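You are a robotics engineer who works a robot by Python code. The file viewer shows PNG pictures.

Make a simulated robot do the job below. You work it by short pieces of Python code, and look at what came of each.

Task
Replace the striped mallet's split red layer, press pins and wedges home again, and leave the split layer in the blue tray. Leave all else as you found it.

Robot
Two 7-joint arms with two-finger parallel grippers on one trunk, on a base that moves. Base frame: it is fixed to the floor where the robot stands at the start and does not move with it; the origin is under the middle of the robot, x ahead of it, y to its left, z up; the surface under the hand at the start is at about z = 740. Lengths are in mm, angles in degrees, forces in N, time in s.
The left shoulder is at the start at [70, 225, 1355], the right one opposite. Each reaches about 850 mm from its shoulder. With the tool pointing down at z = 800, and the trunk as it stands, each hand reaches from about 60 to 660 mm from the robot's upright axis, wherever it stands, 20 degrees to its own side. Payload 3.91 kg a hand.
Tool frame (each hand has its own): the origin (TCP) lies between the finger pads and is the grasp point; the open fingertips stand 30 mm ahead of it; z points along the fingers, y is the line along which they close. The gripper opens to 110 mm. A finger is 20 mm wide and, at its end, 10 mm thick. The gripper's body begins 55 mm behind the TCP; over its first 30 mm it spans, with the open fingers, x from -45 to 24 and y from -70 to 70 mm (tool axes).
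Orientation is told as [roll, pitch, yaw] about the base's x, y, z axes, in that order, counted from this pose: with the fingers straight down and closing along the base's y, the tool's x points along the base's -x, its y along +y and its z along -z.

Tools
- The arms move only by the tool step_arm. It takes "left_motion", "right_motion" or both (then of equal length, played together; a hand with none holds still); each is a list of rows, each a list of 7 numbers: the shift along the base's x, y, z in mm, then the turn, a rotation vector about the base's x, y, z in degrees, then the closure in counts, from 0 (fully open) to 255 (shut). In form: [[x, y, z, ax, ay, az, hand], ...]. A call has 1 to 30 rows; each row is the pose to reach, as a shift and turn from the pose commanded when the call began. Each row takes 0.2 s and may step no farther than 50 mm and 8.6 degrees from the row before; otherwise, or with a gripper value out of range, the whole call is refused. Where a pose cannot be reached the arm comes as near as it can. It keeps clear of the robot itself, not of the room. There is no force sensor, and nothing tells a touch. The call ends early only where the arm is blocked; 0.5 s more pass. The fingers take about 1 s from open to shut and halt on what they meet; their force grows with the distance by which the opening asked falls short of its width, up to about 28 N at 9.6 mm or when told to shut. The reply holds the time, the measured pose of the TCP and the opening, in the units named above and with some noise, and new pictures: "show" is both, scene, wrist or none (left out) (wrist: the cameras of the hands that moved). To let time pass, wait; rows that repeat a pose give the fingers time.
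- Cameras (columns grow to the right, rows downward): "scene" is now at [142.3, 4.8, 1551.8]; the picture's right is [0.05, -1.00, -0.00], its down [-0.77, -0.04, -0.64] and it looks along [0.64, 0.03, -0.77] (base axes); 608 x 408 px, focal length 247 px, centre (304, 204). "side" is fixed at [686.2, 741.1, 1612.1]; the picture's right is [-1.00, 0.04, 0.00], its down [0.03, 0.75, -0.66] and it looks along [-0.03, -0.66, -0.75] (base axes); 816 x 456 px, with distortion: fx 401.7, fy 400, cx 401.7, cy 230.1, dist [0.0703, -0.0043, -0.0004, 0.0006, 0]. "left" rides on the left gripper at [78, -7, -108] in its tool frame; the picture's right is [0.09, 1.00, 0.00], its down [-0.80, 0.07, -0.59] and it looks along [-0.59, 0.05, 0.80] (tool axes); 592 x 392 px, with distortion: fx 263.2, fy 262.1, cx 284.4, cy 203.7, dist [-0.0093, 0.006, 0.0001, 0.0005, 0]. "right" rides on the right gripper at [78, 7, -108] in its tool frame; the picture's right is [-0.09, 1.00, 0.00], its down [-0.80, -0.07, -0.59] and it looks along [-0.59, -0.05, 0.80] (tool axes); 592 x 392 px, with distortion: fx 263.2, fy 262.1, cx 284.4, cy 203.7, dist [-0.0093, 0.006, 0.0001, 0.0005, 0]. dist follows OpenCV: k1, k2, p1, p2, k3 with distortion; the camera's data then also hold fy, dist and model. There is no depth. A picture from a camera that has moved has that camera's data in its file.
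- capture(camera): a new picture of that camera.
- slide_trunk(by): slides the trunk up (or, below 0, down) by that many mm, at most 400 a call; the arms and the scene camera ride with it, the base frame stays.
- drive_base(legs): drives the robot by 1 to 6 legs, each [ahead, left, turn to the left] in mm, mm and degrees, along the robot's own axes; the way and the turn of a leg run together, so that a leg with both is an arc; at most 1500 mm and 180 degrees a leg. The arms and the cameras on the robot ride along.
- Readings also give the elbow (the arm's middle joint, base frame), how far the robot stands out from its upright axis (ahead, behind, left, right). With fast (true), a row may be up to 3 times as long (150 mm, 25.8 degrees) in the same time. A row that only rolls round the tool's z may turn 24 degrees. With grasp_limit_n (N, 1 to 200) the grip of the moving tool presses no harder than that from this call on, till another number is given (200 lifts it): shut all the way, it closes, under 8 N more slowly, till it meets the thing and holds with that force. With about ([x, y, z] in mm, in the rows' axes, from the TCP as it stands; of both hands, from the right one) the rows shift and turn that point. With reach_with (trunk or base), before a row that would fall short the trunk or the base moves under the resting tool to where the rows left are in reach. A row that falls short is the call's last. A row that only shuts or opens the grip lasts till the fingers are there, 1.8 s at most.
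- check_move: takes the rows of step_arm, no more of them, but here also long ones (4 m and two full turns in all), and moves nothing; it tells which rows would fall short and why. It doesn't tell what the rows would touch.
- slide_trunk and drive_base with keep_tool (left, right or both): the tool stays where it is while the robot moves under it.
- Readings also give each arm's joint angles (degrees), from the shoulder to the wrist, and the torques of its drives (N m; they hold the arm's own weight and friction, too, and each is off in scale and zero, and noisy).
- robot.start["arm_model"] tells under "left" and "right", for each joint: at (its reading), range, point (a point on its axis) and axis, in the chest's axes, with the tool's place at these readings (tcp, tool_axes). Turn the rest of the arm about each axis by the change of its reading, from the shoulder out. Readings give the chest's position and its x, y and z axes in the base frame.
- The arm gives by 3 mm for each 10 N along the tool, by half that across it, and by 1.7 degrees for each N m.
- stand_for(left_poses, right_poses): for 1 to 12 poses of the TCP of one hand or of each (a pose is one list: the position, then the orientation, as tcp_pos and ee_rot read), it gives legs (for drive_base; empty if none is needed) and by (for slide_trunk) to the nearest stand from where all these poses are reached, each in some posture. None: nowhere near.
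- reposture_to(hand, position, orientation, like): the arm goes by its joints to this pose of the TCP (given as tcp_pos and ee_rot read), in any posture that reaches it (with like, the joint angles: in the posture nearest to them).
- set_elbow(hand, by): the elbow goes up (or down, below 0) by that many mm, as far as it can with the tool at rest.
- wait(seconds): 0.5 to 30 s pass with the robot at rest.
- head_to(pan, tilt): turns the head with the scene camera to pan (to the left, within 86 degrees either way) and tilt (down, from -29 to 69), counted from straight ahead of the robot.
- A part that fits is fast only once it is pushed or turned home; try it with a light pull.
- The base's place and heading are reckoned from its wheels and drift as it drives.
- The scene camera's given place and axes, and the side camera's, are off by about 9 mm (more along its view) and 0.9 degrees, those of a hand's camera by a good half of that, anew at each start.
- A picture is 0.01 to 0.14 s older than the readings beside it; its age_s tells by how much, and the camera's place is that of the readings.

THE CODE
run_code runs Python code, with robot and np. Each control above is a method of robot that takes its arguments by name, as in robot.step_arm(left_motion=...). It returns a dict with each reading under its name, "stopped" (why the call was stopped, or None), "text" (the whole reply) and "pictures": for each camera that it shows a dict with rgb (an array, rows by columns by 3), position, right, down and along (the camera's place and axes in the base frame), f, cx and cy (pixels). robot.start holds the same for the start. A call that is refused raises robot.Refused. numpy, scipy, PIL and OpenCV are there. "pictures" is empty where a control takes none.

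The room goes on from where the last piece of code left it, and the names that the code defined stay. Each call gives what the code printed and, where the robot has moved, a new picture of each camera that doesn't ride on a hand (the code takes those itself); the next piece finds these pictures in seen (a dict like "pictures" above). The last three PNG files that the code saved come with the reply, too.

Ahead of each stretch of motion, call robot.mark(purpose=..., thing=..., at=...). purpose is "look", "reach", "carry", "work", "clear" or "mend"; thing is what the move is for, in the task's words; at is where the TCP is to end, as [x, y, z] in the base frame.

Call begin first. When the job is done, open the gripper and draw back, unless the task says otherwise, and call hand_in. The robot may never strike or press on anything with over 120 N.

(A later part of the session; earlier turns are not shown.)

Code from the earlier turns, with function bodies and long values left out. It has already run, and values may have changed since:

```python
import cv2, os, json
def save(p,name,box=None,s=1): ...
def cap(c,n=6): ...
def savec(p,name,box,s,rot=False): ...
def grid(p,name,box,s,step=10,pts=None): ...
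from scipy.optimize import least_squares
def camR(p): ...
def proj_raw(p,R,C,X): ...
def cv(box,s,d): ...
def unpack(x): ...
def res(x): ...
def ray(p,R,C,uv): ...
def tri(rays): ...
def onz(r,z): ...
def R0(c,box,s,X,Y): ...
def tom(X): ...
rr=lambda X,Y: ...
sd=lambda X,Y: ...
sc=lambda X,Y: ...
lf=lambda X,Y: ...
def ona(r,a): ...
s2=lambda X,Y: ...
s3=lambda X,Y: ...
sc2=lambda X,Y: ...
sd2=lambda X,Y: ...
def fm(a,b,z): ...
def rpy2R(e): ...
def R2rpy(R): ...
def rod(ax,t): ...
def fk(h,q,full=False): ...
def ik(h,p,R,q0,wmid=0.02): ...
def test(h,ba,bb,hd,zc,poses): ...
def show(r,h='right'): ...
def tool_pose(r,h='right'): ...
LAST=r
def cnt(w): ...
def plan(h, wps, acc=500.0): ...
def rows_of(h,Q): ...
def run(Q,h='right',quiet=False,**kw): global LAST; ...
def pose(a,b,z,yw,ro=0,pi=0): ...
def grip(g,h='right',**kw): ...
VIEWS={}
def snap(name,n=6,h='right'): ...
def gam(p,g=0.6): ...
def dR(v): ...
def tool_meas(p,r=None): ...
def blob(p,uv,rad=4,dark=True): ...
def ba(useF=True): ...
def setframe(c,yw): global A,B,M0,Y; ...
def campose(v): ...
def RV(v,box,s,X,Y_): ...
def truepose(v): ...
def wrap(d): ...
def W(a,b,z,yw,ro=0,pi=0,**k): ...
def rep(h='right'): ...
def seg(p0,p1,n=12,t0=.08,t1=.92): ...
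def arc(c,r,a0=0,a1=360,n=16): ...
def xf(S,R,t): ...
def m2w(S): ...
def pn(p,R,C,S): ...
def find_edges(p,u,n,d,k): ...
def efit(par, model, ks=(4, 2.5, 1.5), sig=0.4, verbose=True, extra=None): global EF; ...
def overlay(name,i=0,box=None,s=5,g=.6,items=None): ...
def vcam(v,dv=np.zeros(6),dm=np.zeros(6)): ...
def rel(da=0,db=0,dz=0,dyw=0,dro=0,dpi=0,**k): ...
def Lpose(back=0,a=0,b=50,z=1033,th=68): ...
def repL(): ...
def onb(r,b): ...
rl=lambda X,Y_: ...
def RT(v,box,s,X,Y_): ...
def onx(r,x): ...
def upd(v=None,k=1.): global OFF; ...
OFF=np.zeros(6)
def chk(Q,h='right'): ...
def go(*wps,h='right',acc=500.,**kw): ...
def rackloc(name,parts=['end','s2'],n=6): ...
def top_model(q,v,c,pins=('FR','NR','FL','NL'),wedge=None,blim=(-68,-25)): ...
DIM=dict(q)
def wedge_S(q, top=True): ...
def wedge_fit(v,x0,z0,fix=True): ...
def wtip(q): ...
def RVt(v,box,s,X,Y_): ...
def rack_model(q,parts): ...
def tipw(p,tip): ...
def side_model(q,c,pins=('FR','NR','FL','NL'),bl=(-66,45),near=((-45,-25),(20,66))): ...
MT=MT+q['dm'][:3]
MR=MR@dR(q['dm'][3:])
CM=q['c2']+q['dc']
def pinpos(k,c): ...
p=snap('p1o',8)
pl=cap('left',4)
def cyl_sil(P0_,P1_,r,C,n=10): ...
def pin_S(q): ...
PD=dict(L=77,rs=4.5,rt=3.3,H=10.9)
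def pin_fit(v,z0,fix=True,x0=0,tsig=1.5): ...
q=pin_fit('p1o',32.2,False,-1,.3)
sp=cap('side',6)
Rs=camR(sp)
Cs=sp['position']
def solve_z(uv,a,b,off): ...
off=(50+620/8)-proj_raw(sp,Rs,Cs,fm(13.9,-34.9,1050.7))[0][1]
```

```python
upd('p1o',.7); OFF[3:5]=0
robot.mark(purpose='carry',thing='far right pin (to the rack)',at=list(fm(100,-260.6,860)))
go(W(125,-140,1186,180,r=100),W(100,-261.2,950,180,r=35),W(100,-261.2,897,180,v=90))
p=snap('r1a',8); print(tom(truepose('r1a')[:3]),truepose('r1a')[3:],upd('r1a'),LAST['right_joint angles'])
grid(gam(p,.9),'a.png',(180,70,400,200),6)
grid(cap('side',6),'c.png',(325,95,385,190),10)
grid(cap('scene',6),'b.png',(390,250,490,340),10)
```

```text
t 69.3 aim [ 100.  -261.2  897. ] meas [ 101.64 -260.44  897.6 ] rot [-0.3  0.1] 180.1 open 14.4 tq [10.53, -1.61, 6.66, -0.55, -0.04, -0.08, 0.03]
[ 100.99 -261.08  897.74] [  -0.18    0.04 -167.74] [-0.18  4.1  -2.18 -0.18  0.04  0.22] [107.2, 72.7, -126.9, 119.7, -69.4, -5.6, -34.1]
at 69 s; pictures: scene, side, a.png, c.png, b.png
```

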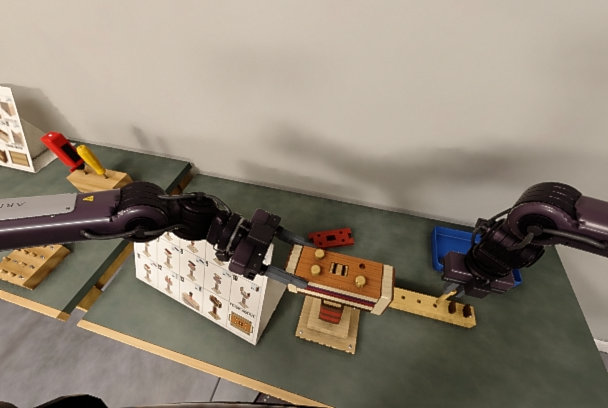

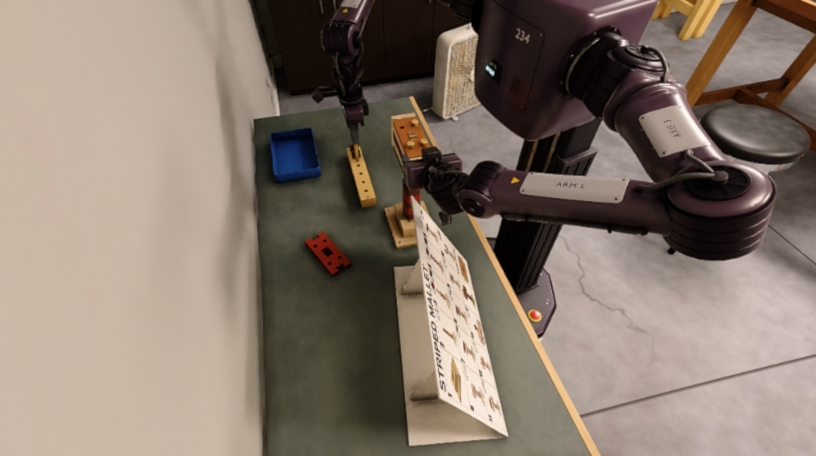

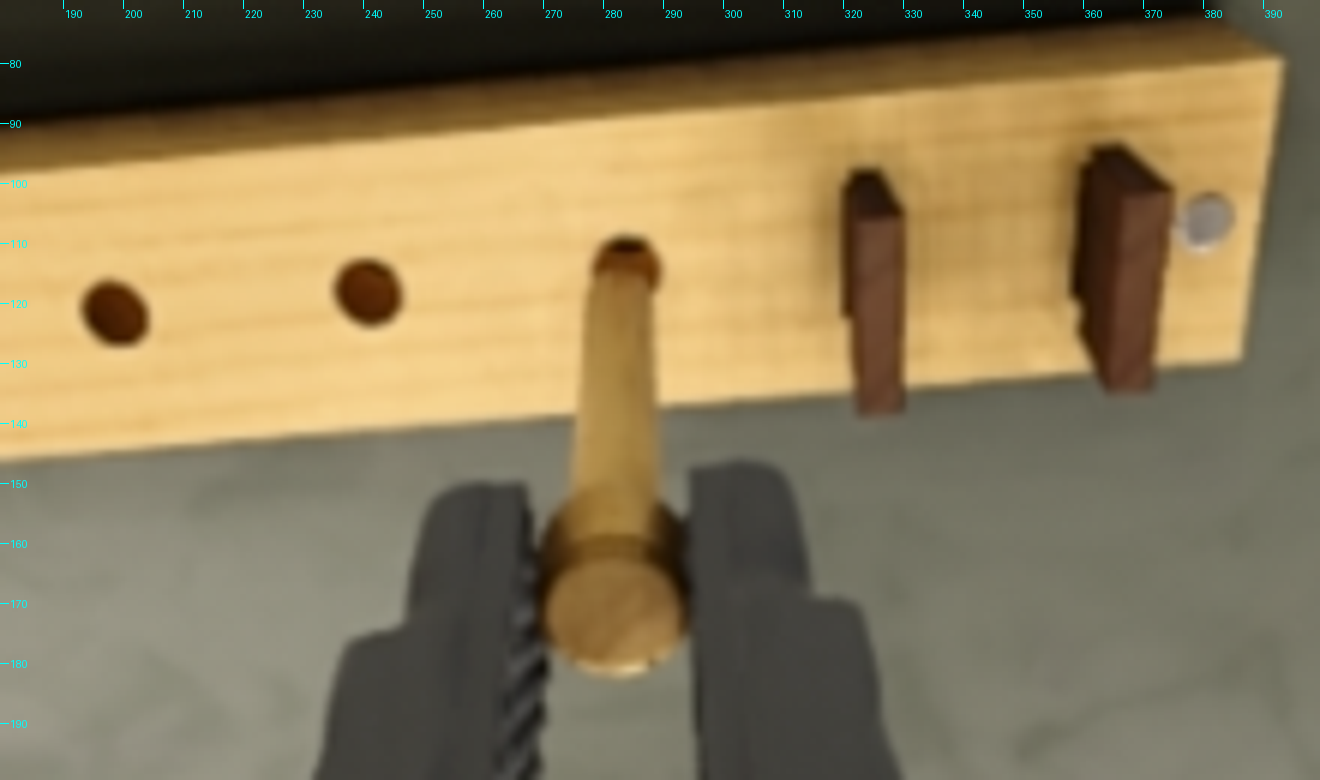

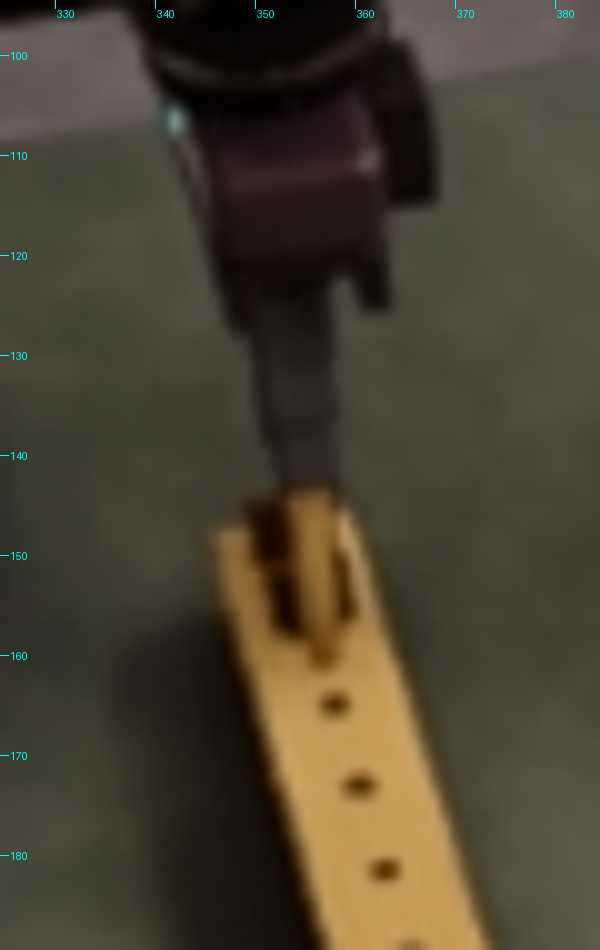

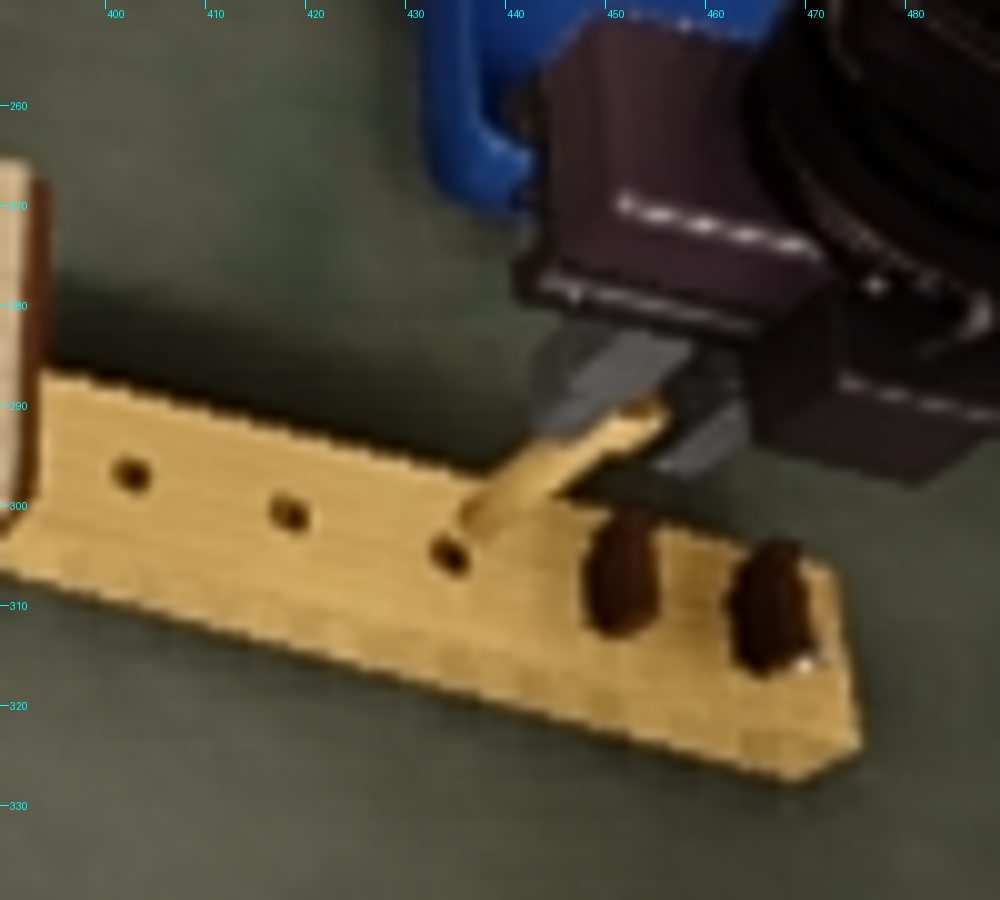

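```python
HB=[-140.5,-180.5,-220.5,-260.5]; HA=99.9
def rack180(q,cur,free,b0):
    z=770.;S=[]
    for i in free: S.append(arc((HA,HB[i],z),q.get('hr',5.3),0,360,14))
    if cur is not None: S.append(arc((HA,HB[cur],z),q.get('hr',5.3),-65,65,9))
    lo=max(b0-90,-352);hi=min(b0+90,-118)
    S+=[seg((122,lo,z),(122,hi,z),16),seg((77.7,b0+12,z),(77.7,hi,z),8)]
    if b0<-230: S.append(seg((78,-355.3,z),(122,-355.3,z),8))
    return np.vstack(S)
def rackloc180(name,cur,free,n=6,verbose=False):
    p=snap(name,n); T,Rt=tool_meas(p); b0=tom(T)[1]
    q=efit(dict(d=([0,0,0],[1,1,.4]),w=([0,0,0],.06),hr=(5.3,.2)),lambda q:[(*vcam(name,np.r_[q['d'],q['w']]),m2w(rack180(q,cur,free,b0)))],ks=(3,2,1.5),verbose=verbose)
    p['true']=np.r_[T+q['d'],R2rpy(dR(q['w'])@Rt)]
    print('true tool',tom(T+q['d']),p['true'][3:],'d',q['d']); return p
p=rackloc180('r1a',3,[1,2],10,True); overlay('a.png',0,(180,70,400,200),6)
q=pin_fit('r1a',32.2,False,-.2,.3); print(q['tip']); overlay('b.png',0,(255,100,310,190),12,g=.9)
print('tip',tipw(p,q['tip']))
```

```text
d [0.43 0.26 0.15] +- [0.16 0.16 0.21]
  w [0.01 0.   0.06] +- [0.06 0.06 0.05]
  hr 5.15 +- 0.06
  n [(69, 69)] med px [0.08]
true tool [ 101.47 -260.92  897.89] [  -0.19    0.03 -167.68] d [0.43 0.26 0.15]
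a.png (180, 70, 400, 200) 6
  c [ 0.04 -0.1  32.16] +- [0.29 0.16 0.39]
  t 0.12 +- 0.28
  r 0.46 +- 0.18
  L 79.53 +- 1.61
  rs 4.87 +- 0.07
  rt 3.42 +- 0.29
  H 10.9 +- 0.01
  n [(38, 39)] med px [0.17]
[  0.22  -0.74 111.69]
b.png (255, 100, 310, 190) 12
tip [ 101.75 -259.8   786.21]
at 69 s; pictures: a.png, b.png
```

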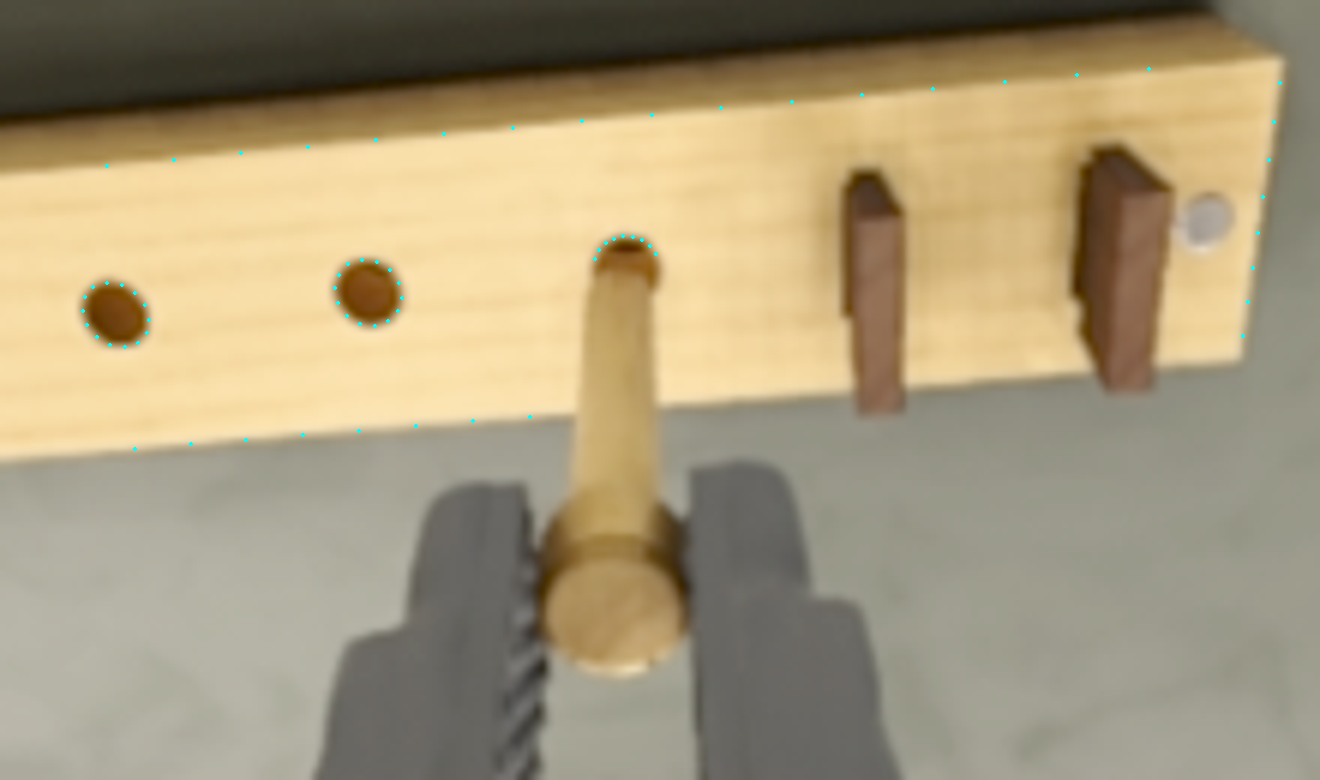

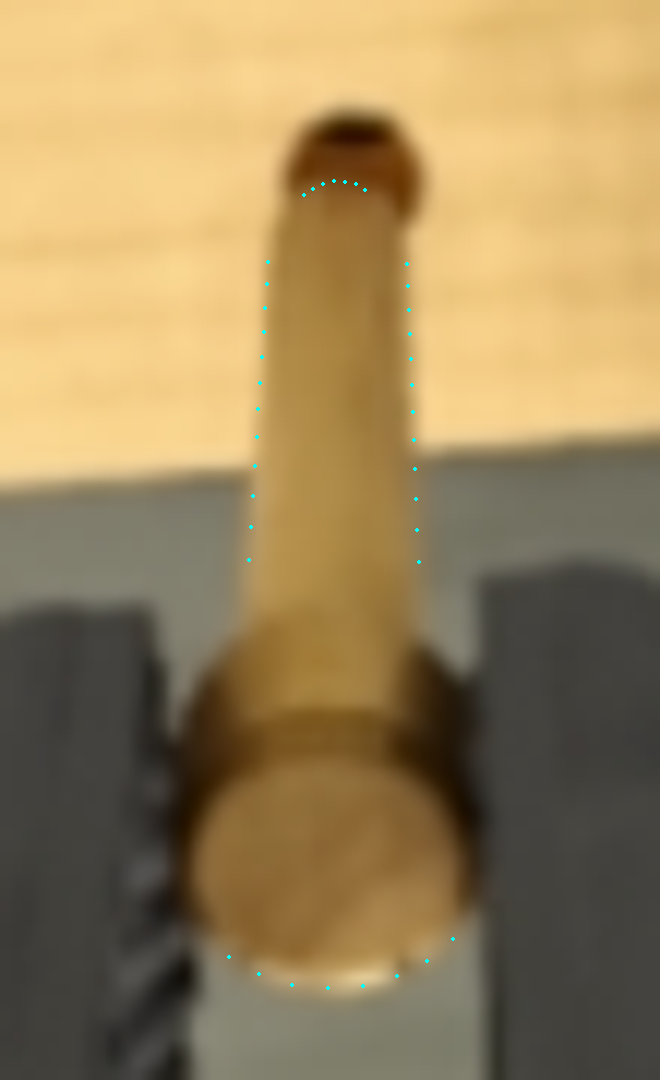

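```python
PD.update(L=79.5,rs=4.9,rt=3.4); TIP=q['tip'].copy()
go(rel(da=-1.3,db=-.5,dz=-13,v=30))
p=rackloc180('r1b',None,[1,2]); e=tipw(p,TIP)-[HA,HB[3],770]; print('err',e)
if abs(e[0])<.8 and abs(e[1])<.8:
    go(rel(da=-e[0]*.6,db=-e[1]*.6,dz=-4,v=15),rel(da=-e[0]*.6,db=-e[1]*.6,dz=-15,v=20))
    p=rackloc180('r1c',None,[1,2]); print('err',tipw(p,TIP)-[HA,HB[3],770])
grid(gam(p,.9),'a.png',(220,80,350,200),8)
```

```text
t 70.4 aim [  99.69 -261.58  884.74] meas [  99.54 -262.65  885.1 ] rot [-0.3  0.1] 180.1 open 14.4 tq [11.4, -0.19, 6.02, 0.01, 0.07, -0.07, 0.03]
true tool [  99.05 -262.79  885.23] [  -0.19    0.03 -167.75] d [ 0.02 -0.12  0.59]
err [-0.58 -1.18  3.54]
at 70 s; pictures: scene, side, a.png
```

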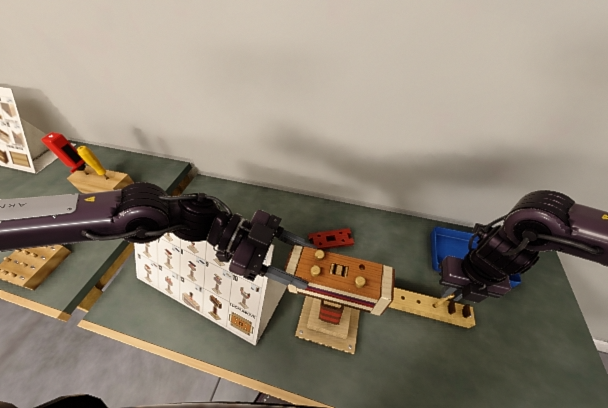

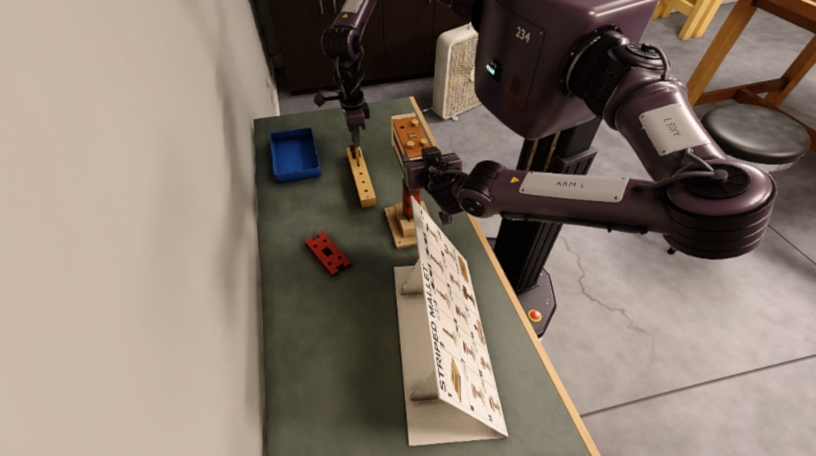

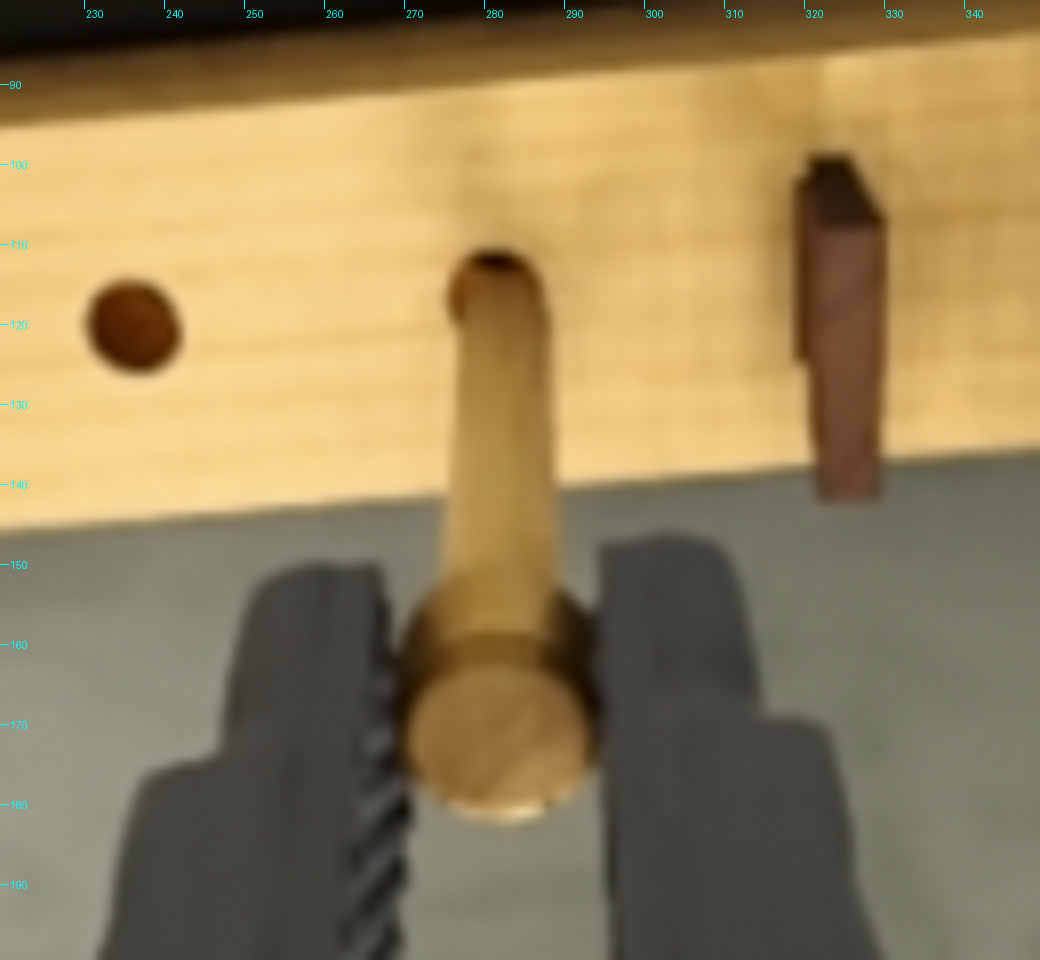

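```python
go(rel(da=.4,db=.9,dz=-2,v=10),rel(da=.4,db=.9,dz=-14,v=18))
p=rackloc180('r1c',None,[1,2]); print('err',tipw(p,TIP)-[HA,HB[3],770])
q=pin_fit('r1c',32.2,True,0,1); print(q['c'])
grid(gam(p,.9),'a.png',(220,80,350,200),8)
```

```text
t 71.7 aim [ 100.09 -260.68  870.74] meas [  99.35 -261.59  872.2 ] rot [-0.2  0.1] 180.1 open 14.4 tq [10.64, -0.47, 5.98, -0.49, 0.08, -0.07, -0.02]
true tool [  99.6  -261.41  871.57] [  -0.12    0.06 -167.72] d [ 0.67  0.11 -0.09]
err [  0.02   0.07 -10.11]
[-0.18 -0.22 32.18]
at 72 s; pictures: scene, side, a.png
```

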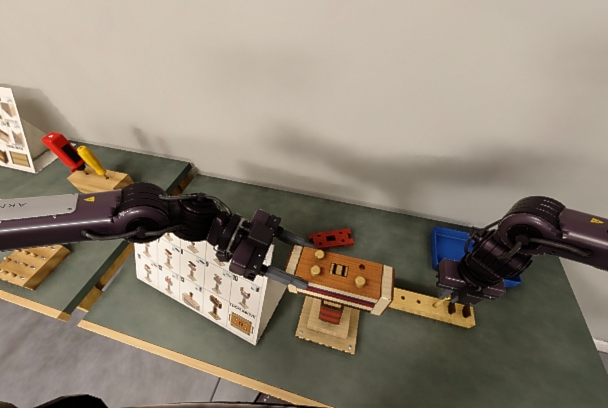

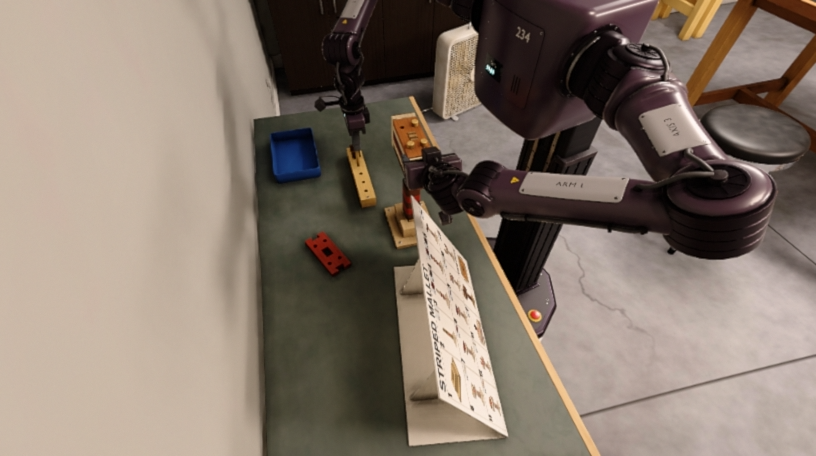

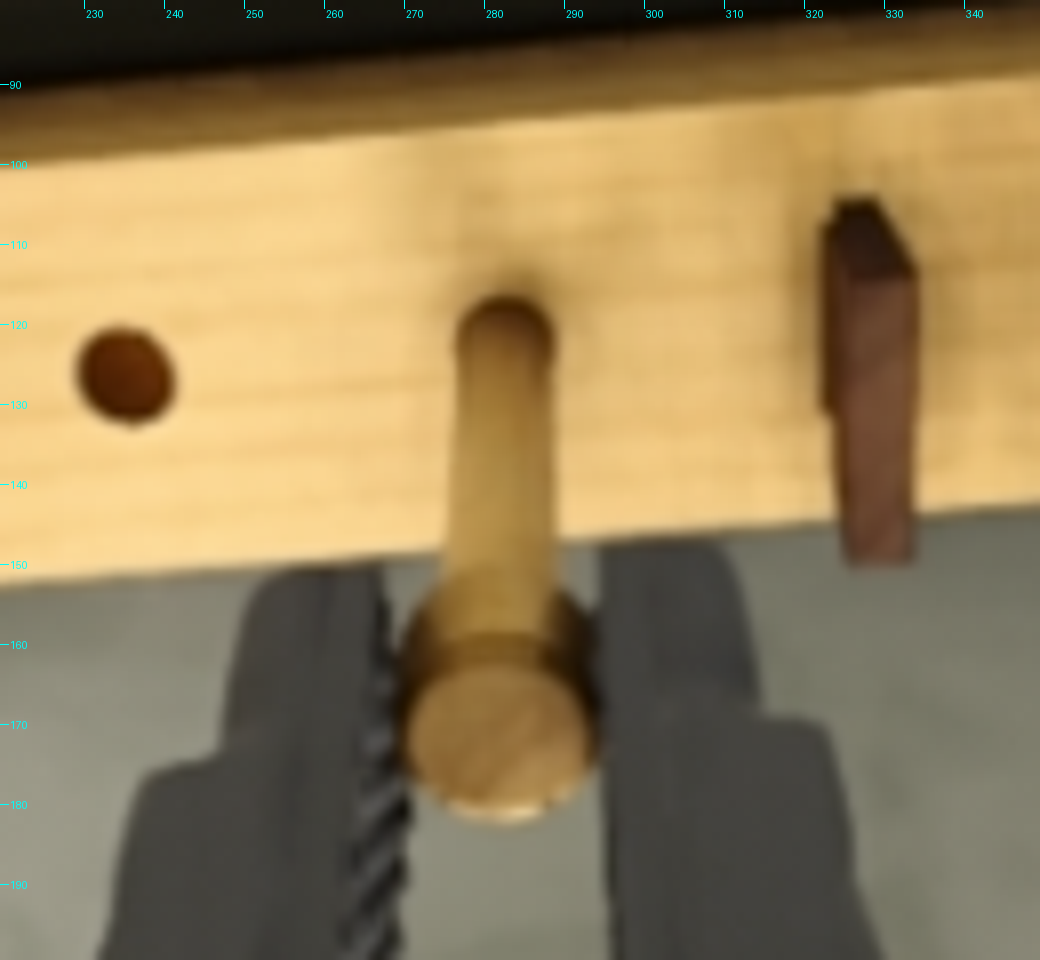

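```python
go(rel(dz=-13,v=25))
p=rackloc180('r1d',None,[1,2]); print('err',tipw(p,TIP)-[HA,HB[3],770])
robot.mark(purpose='clear',thing='far right pin',at=list(fm(100,-261,900)))
grip(cnt(29))
p=rackloc180('r1e',None,[1,2])
grid(gam(p,.9),'a.png',(220,80,350,200),8)
```

```text
t 72.7 aim [ 100.09 -260.68  857.74] meas [  99.71 -262.79  858.  ] rot [-0.3  0.1] 180.1 open 14.4 tq [11.19, 0.62, 5.98, 0.23, 0.02, -0.02, 0.04]
true tool [  99.85 -261.73  858.35] [  -0.2     0.04 -167.7 ] d [0.96 0.59 0.37]
err [  0.25  -0.09 -23.33]
t 73.4 aim [ 100.09 -260.68  857.74] meas [  99.34 -262.61  857.7 ] rot [-0.3  0.1] 180.1 open 29.8 tq [10.85, -0.26, 5.89, -0.04, -0.03, -0.04, 0.12]
true tool [  99.45 -261.52  858.09] [  -0.21    0.03 -167.71] d [0.95 0.61 0.4 ]
at 74 s; pictures: scene, side, a.png
```

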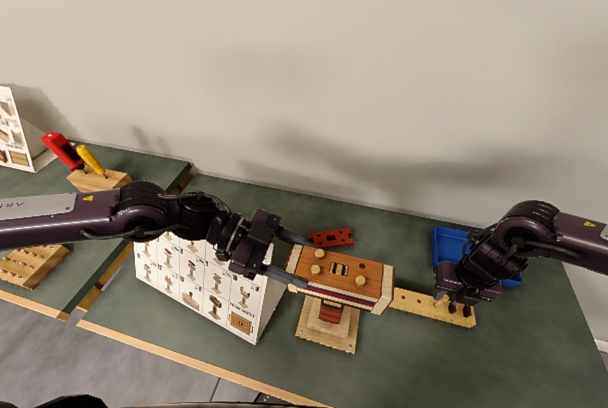

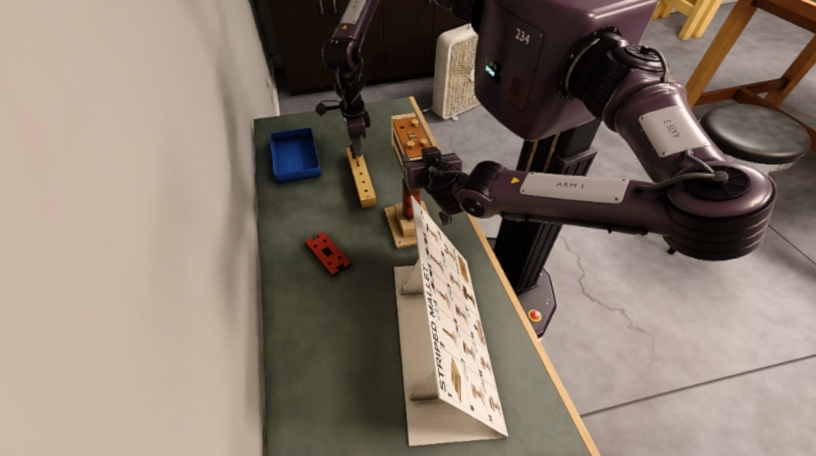

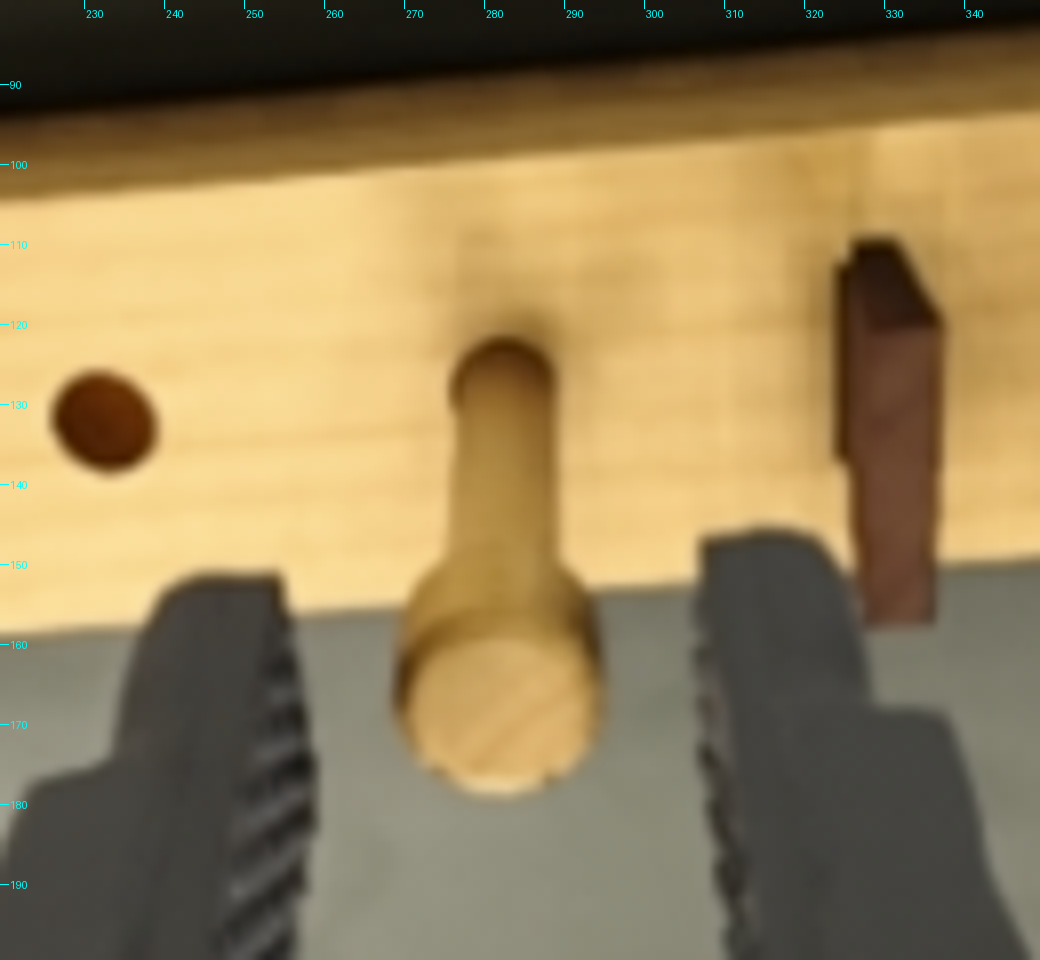

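```python
def boxpts(x,y,z): return np.array([[a,b,c] for a in x for b in y for c in z],float)
def hand_occ(w):
    o=[]
    for s_ in(1,-1): o+=[boxpts((-10.5,10.5),(s_*w/2,s_*(w/2+11)),(5,30.5)),boxpts((-10.5,10.5),(s_*w/2,s_*(w/2+17)),(-50,10))]
    return o
def occmask(p,world=(),tool=()):
    H,Wd=p['rgb'].shape[:2]; M=np.zeros((H,Wd),np.uint8)
    cv2.fillPoly(M,[np.array([[0,241],[592,211],[592,392],[0,392]])],1)
    if 'tm' not in p: p['tm']=tool_meas(p)
    T,Rt=p['tm']
    for o in hand_occ(p['r']['right_opening'])+list(tool): cv2.fillConvexPoly(M,cv2.convexHull(np.round(proj_raw(p,MR,MT,o)-.5).astype(np.int32)),1)
    for o in world: cv2.fillConvexPoly(M,cv2.convexHull(np.round(proj_raw(p,Rt@MR,T+Rt@MT,o)-.5).astype(np.int32)),1)
    return cv2.dilate(M,np.ones((5,5),np.uint8))>0
def visible(p,S,M):
    T,Rt=p['tm']; u=proj_raw(p,Rt@MR,T+Rt@MT,S[:,:3]); H,Wd=M.shape
    ok=(u[:,0]>4)&(u[:,1]>4)&(u[:,0]<Wd-4)&(u[:,1]<H-4); ui=np.clip(u.astype(int),0,[Wd-1,H-1])
    return ok&~M[ui[:,1],ui[:,0]]
def mpts(X): return np.array([fm(*x) for x in X])
def cylpts(c,r,z0,z1): return np.vstack([arc((c[0],c[1],z),r,0,360,10)[:,:3] for z in(z0,z1)])
def left_occ():
    T,Rt=tool_pose(LAST,'left'); return [o@Rt.T+T for o in hand_occ(LAST['left_opening'])]
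PK={'FR':(1,-1),'NR':(-1,-1),'FL':(1,1),'NL':(-1,1)}
def headloc180(name,pins,n=6,held=None,c0=None,verbose=False,zpin=None,stack=(1,2,4,5)):
    global CM
    p=snap(name,n) if n else VIEWS[name]; D=DIM; w,z=D['w'],D['z']; c0=CM if c0 is None else c0
    S1_=[seg((w,-68,z),(w,68,z),20),seg((-w,-68,z),(-w,68,z),24)]+[seg((w,-66,z-k*D['t']),(w,66,z-k*D['t']),14) for k in stack]
    S1_+=[seg((10,-14.8,z),(10,14.8,z),6),seg((-10,-14.8,z),(-10,14.8,z),0)][:1]
    for k in PK:
        if k not in pins: S1_.append(arc((PK[k][0]*D['pa'],PK[k][1]*D['pb'],z),5.3,0,360,16))
    S1_=np.vstack(S1_); S2=np.vstack([np.zeros((0,6))]+[arc((PK[k][0]*D['pa'],PK[k][1]*D['pb'],D['pz']),D['pr'],100,260,10) for k in pins])
    Tm=lambda S,c:m2w(xf(S,dR([0,0,c[3]]),c[:3]))
    tl=[] if held is None else held
    v1=visible(p,Tm(S1_,c0),occmask(p,left_occ()+[mpts(cylpts(pinpos(k,c0),8.5,z,z+13)) for k in pins],tl)); v2=visible(p,Tm(S2,c0),occmask(p,(),tl))
    S=np.vstack([S1_[v1],S2[v2]])
    q=efit(dict(c=(c0,[2,2,.5,.7])),lambda q:[(*vcam(name),Tm(S,q['c']))],ks=(4,2.5,1.5),verbose=verbose)
    CM=q['c']; p['true']=truepose(name); print('head',CM,'tool',tom(p['true'][:3]),p['true'][3:]); return p
upd('r1e',.5); OFF[3:5]=0
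robot.mark(purpose='reach',thing='near right pin',at=list(fm(-16,-34.5,1083)))
go(W(99.5,-261.5,900,180,r=30,v=150),W(125,-160,1090,180,r=90,g=cnt(32)),W(-15.8,-34.5,1130,180,r=28),W(-15.8,-34.5,1089,180,v=90))
p=headloc180('p2a',['NR','FL','NL'],verbose=True); overlay('a.png',0,(100,60,400,230),4.5)
print(pinpos('NR',CM)-tom(p['true'][:3]))
```

```text
t 77.8 aim [ -15.8  -34.5 1089. ] meas [ -16.02  -33.13 1088.1 ] rot [-0.1  0.3] 180.0 open 31.6 tq [10.66, 0.89, 4.66, -5.28, 0.02, -0.03, 0.16]
  c [-0.68  2.32  1.66 -0.73] +- [0.05 0.09 0.17 0.05]
  n [(128, 131)] med px [0.23]
head [-0.68  2.32  1.66 -0.73] tool [ -16.53  -33.2  1088.08] [  -0.04    0.25 -167.84]
a.png (100, 60, 400, 230) 4.5
[  0.45  -0.92 -36.79]
at 78 s; pictures: scene, side, a.png
```

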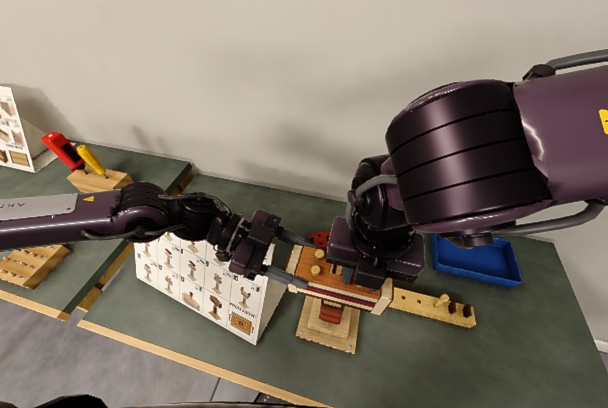

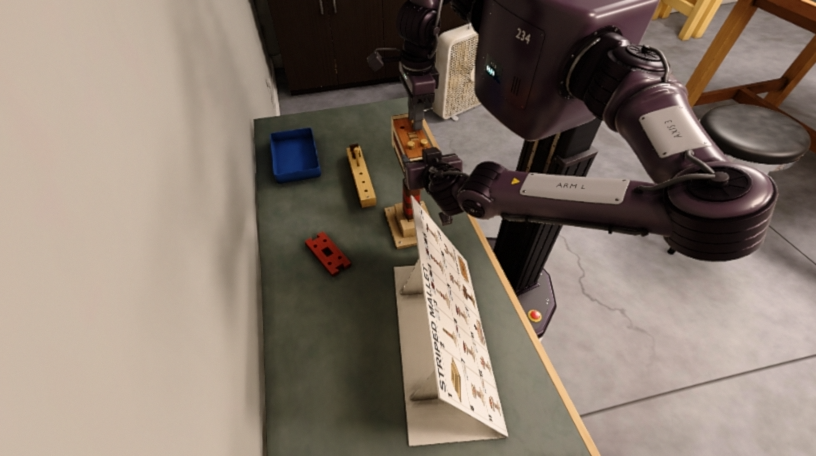

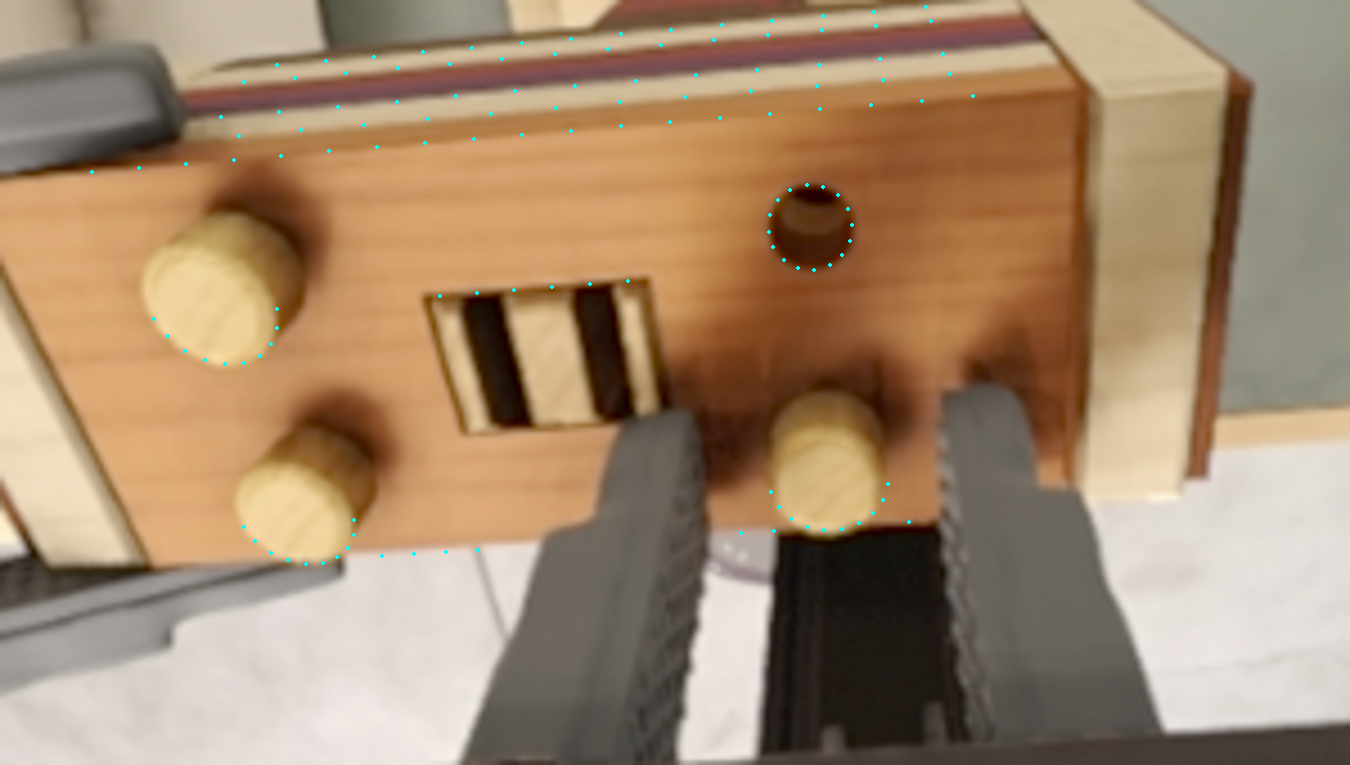

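```python
go(rel(da=0,db=-.3,dz=-4.6,v=20))
robot.mark(purpose='work',thing='near right pin (pull out)',at=list(fm(-16,-34,1180)))
grip(255); p=headloc180('p2g',['NR','FL','NL']); ZG=tom(p['true'][:3])[2]-pinpos('NR',CM)[2]; print(pinpos('NR',CM)-tom(p['true'][:3]))
go(rel(da=-.4,dz=16,v=20),rel(da=-.6,db=.5,dz=100,v=70));repL()
p=snap('p2o',8)
q=pin_fit('p2o',ZG,True,0); TIP=q['tip'].copy(); print(q['c'],q['t'],q['r'],TIP); overlay('a.png',0,(200,60,360,240),6)
```

```text
t 78.6 aim [ -15.8  -34.8 1084.4] meas [ -14.85  -35.32 1082.8 ] rot [-0.1  0.3] 180.0 open 31.6 tq [10.98, 1.59, 4.69, -4.79, -0.05, 0.09, 0.01]
t 79.3 aim [ -15.8  -34.8 1084.4] meas [ -16.84  -34.59 1084.  ] rot [0.  0.3] 180.0 open 14.7 tq [11.1, 0.7, 4.73, -5.45, 0.03, 0.01, 0.01]
head [-0.95  1.23  1.95 -0.73] tool [ -16.92  -35.14 1083.52] [   0.05    0.26 -167.85]
[  0.56  -0.08 -31.94]
t 82.0 aim [ -16.4  -34.3 1184.4] meas [ -17.24  -35.02 1187.1 ] rot [0.  0.2] 180.0 open 14.7 tq [9.17, 0.46, 4.46, -7.6, -0.13, -0.14, 0.07]
L t 82.0 cmd [   1.7    77.82 1041.24] meas [   1.06   77.55 1045.  ] rot [0.1, -68.3, -78.3] open 57.7 tq [6.12, -2.43, 5.67, 0.01, 0.51, 0.07, 0.01] q [100.1, 64.5, -121.6, 127.5, -13.6, 33.2, 60.9]
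[ 0.3  -0.2  31.92] 0.26085128012059283 -0.1994656905111339 [  0.66   0.07 111.42]
a.png (200, 60, 360, 240) 6
at 82 s; pictures: scene, side, a.png
```

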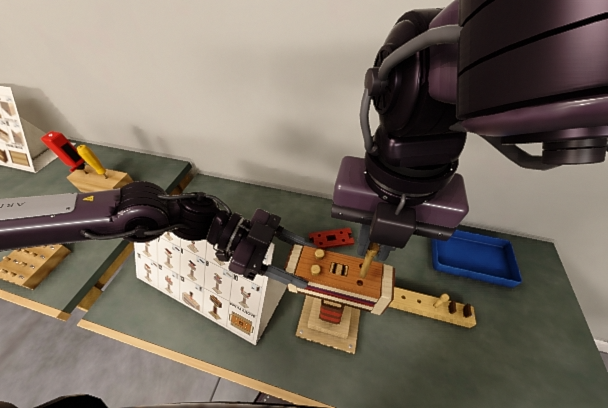

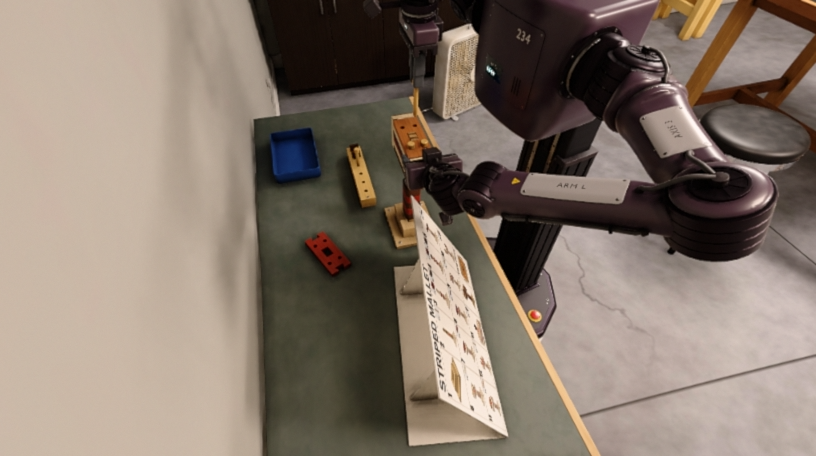

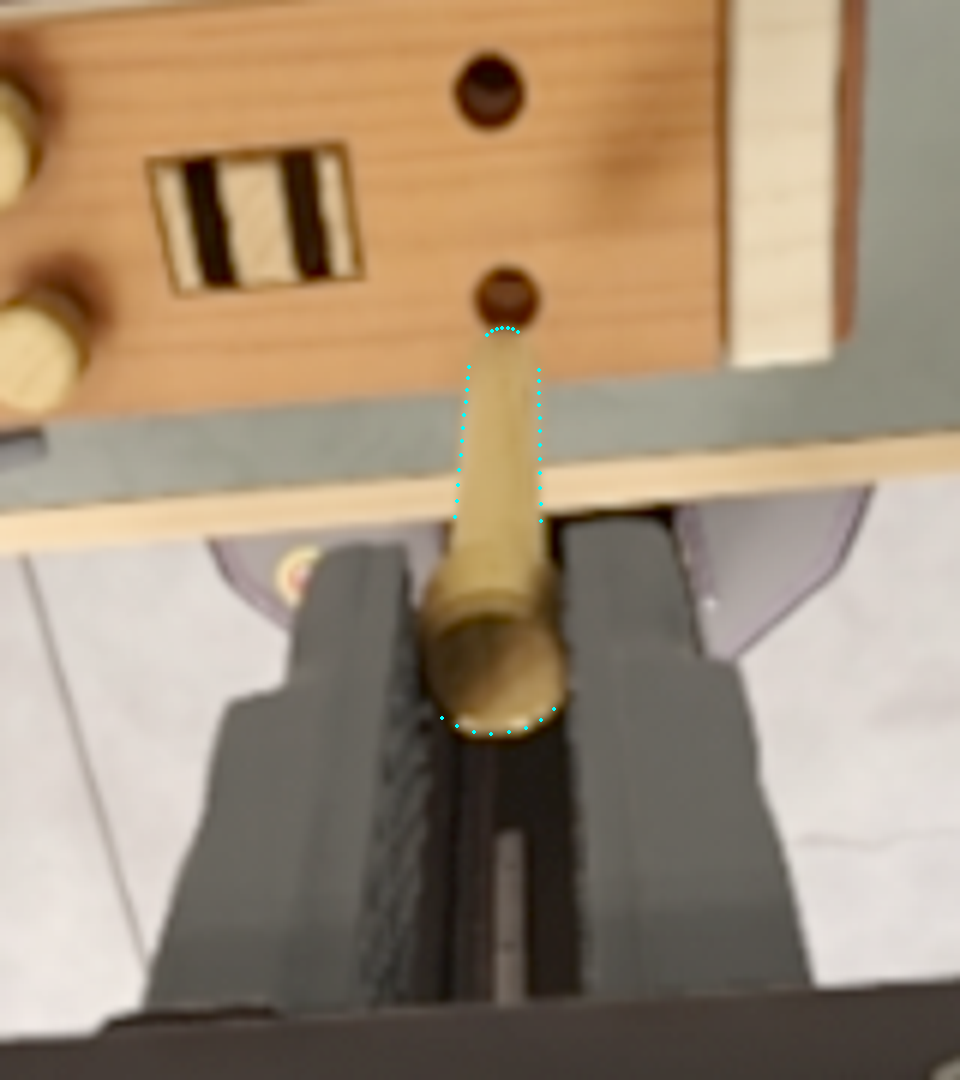

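```python
OFF_RACK=wrap(VIEWS['r1c']['true']-VIEWS['r1c']['cmd']); print(OFF_RACK)
OFF_HEAD=wrap(VIEWS['p2g']['true']-VIEWS['p2g']['cmd']); print(OFF_HEAD)
def pin_to_rack(i,name,free,via):
    global OFF,TIP
    OFF=OFF_RACK.copy()
    a=HA-TIP[0];b=HB[i]+TIP[1];z=770+TIP[2]
    go(W(*via,180,r=100),W(a,b,z+70,180,r=35),W(a,b,z+25,180,v=120),W(a,b,z+6,180,v=45))
    for it in range(3):
        p=rackloc180(name+'abc'[it],None,free)
        if it==0:
            q=pin_fit(name+'a',ZG,True,0); print('tip',TIP,q['tip']); TIP=(TIP+q['tip'])/2
        e=tipw(p,TIP)-[HA,HB[i],770]; print('err',e)
        if np.hypot(*e[:2])<1.0: break
        if it==2 or np.hypot(*e[:2])>4: return False
        go(rel(da=-e[0]*.75,db=-e[1]*.75,dz=min(0,max(-2.,2.5-e[2])),v=15))
    go(rel(da=-e[0]*.7,db=-e[1]*.7,dz=-(e[2]-1),v=15),rel(da=-e[0]*.7,db=-e[1]*.7,dz=-(e[2]+8),v=18),rel(da=-e[0]*.7,db=-e[1]*.7,dz=-(e[2]+24.5),v=30))
    p=rackloc180(name+'d',None,free); e=tipw(p,TIP)-[HA,HB[i],770]; print('err',e)
    grid(gam(p,.9),'a.png',(200,80,380,200),6)
    return e[2]<-22
robot.mark(purpose='carry',thing='near right pin (to the rack)',at=list(fm(100,-220.5,857)))
print(pin_to_rack(2,'r2',[0,1],(125,-130,1186)))
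```

```text
[-0.5   3.28 -1.35 -0.12  0.06  0.24]
[-1.9   2.76 -3.09  0.05  0.26  0.25]
t 85.6 aim [  99.24 -220.43  887.42] meas [  98.11 -221.13  888.  ] rot [0.  0.1] 179.9 open 14.7 tq [12.42, -0.76, 6.25, -0.09, -0.06, -0.08, 0.11]
true tool [  98.8  -220.95  888.39] [   0.03    0.07 -167.87] d [0.39 0.76 0.19]
tip [  0.66   0.07 111.42] [  0.38  -0.22 111.57]
err [-0.45 -0.43  6.9 ]
t 87.6 aim [  99.56 -220.12  856.02] meas [  98.38 -221.29  857.3 ] rot [0.  0.1] 180.0 open 14.7 tq [12.11, 0.75, 6.01, 0.15, -0.07, 0.16, 0.02]
true tool [  99.01 -220.74  857.23] [   0.01    0.05 -167.82] d [1.26 0.67 0.31]
err [ -0.28  -0.19 -24.27]
True
at 88 s; pictures: scene, side, a.png
```

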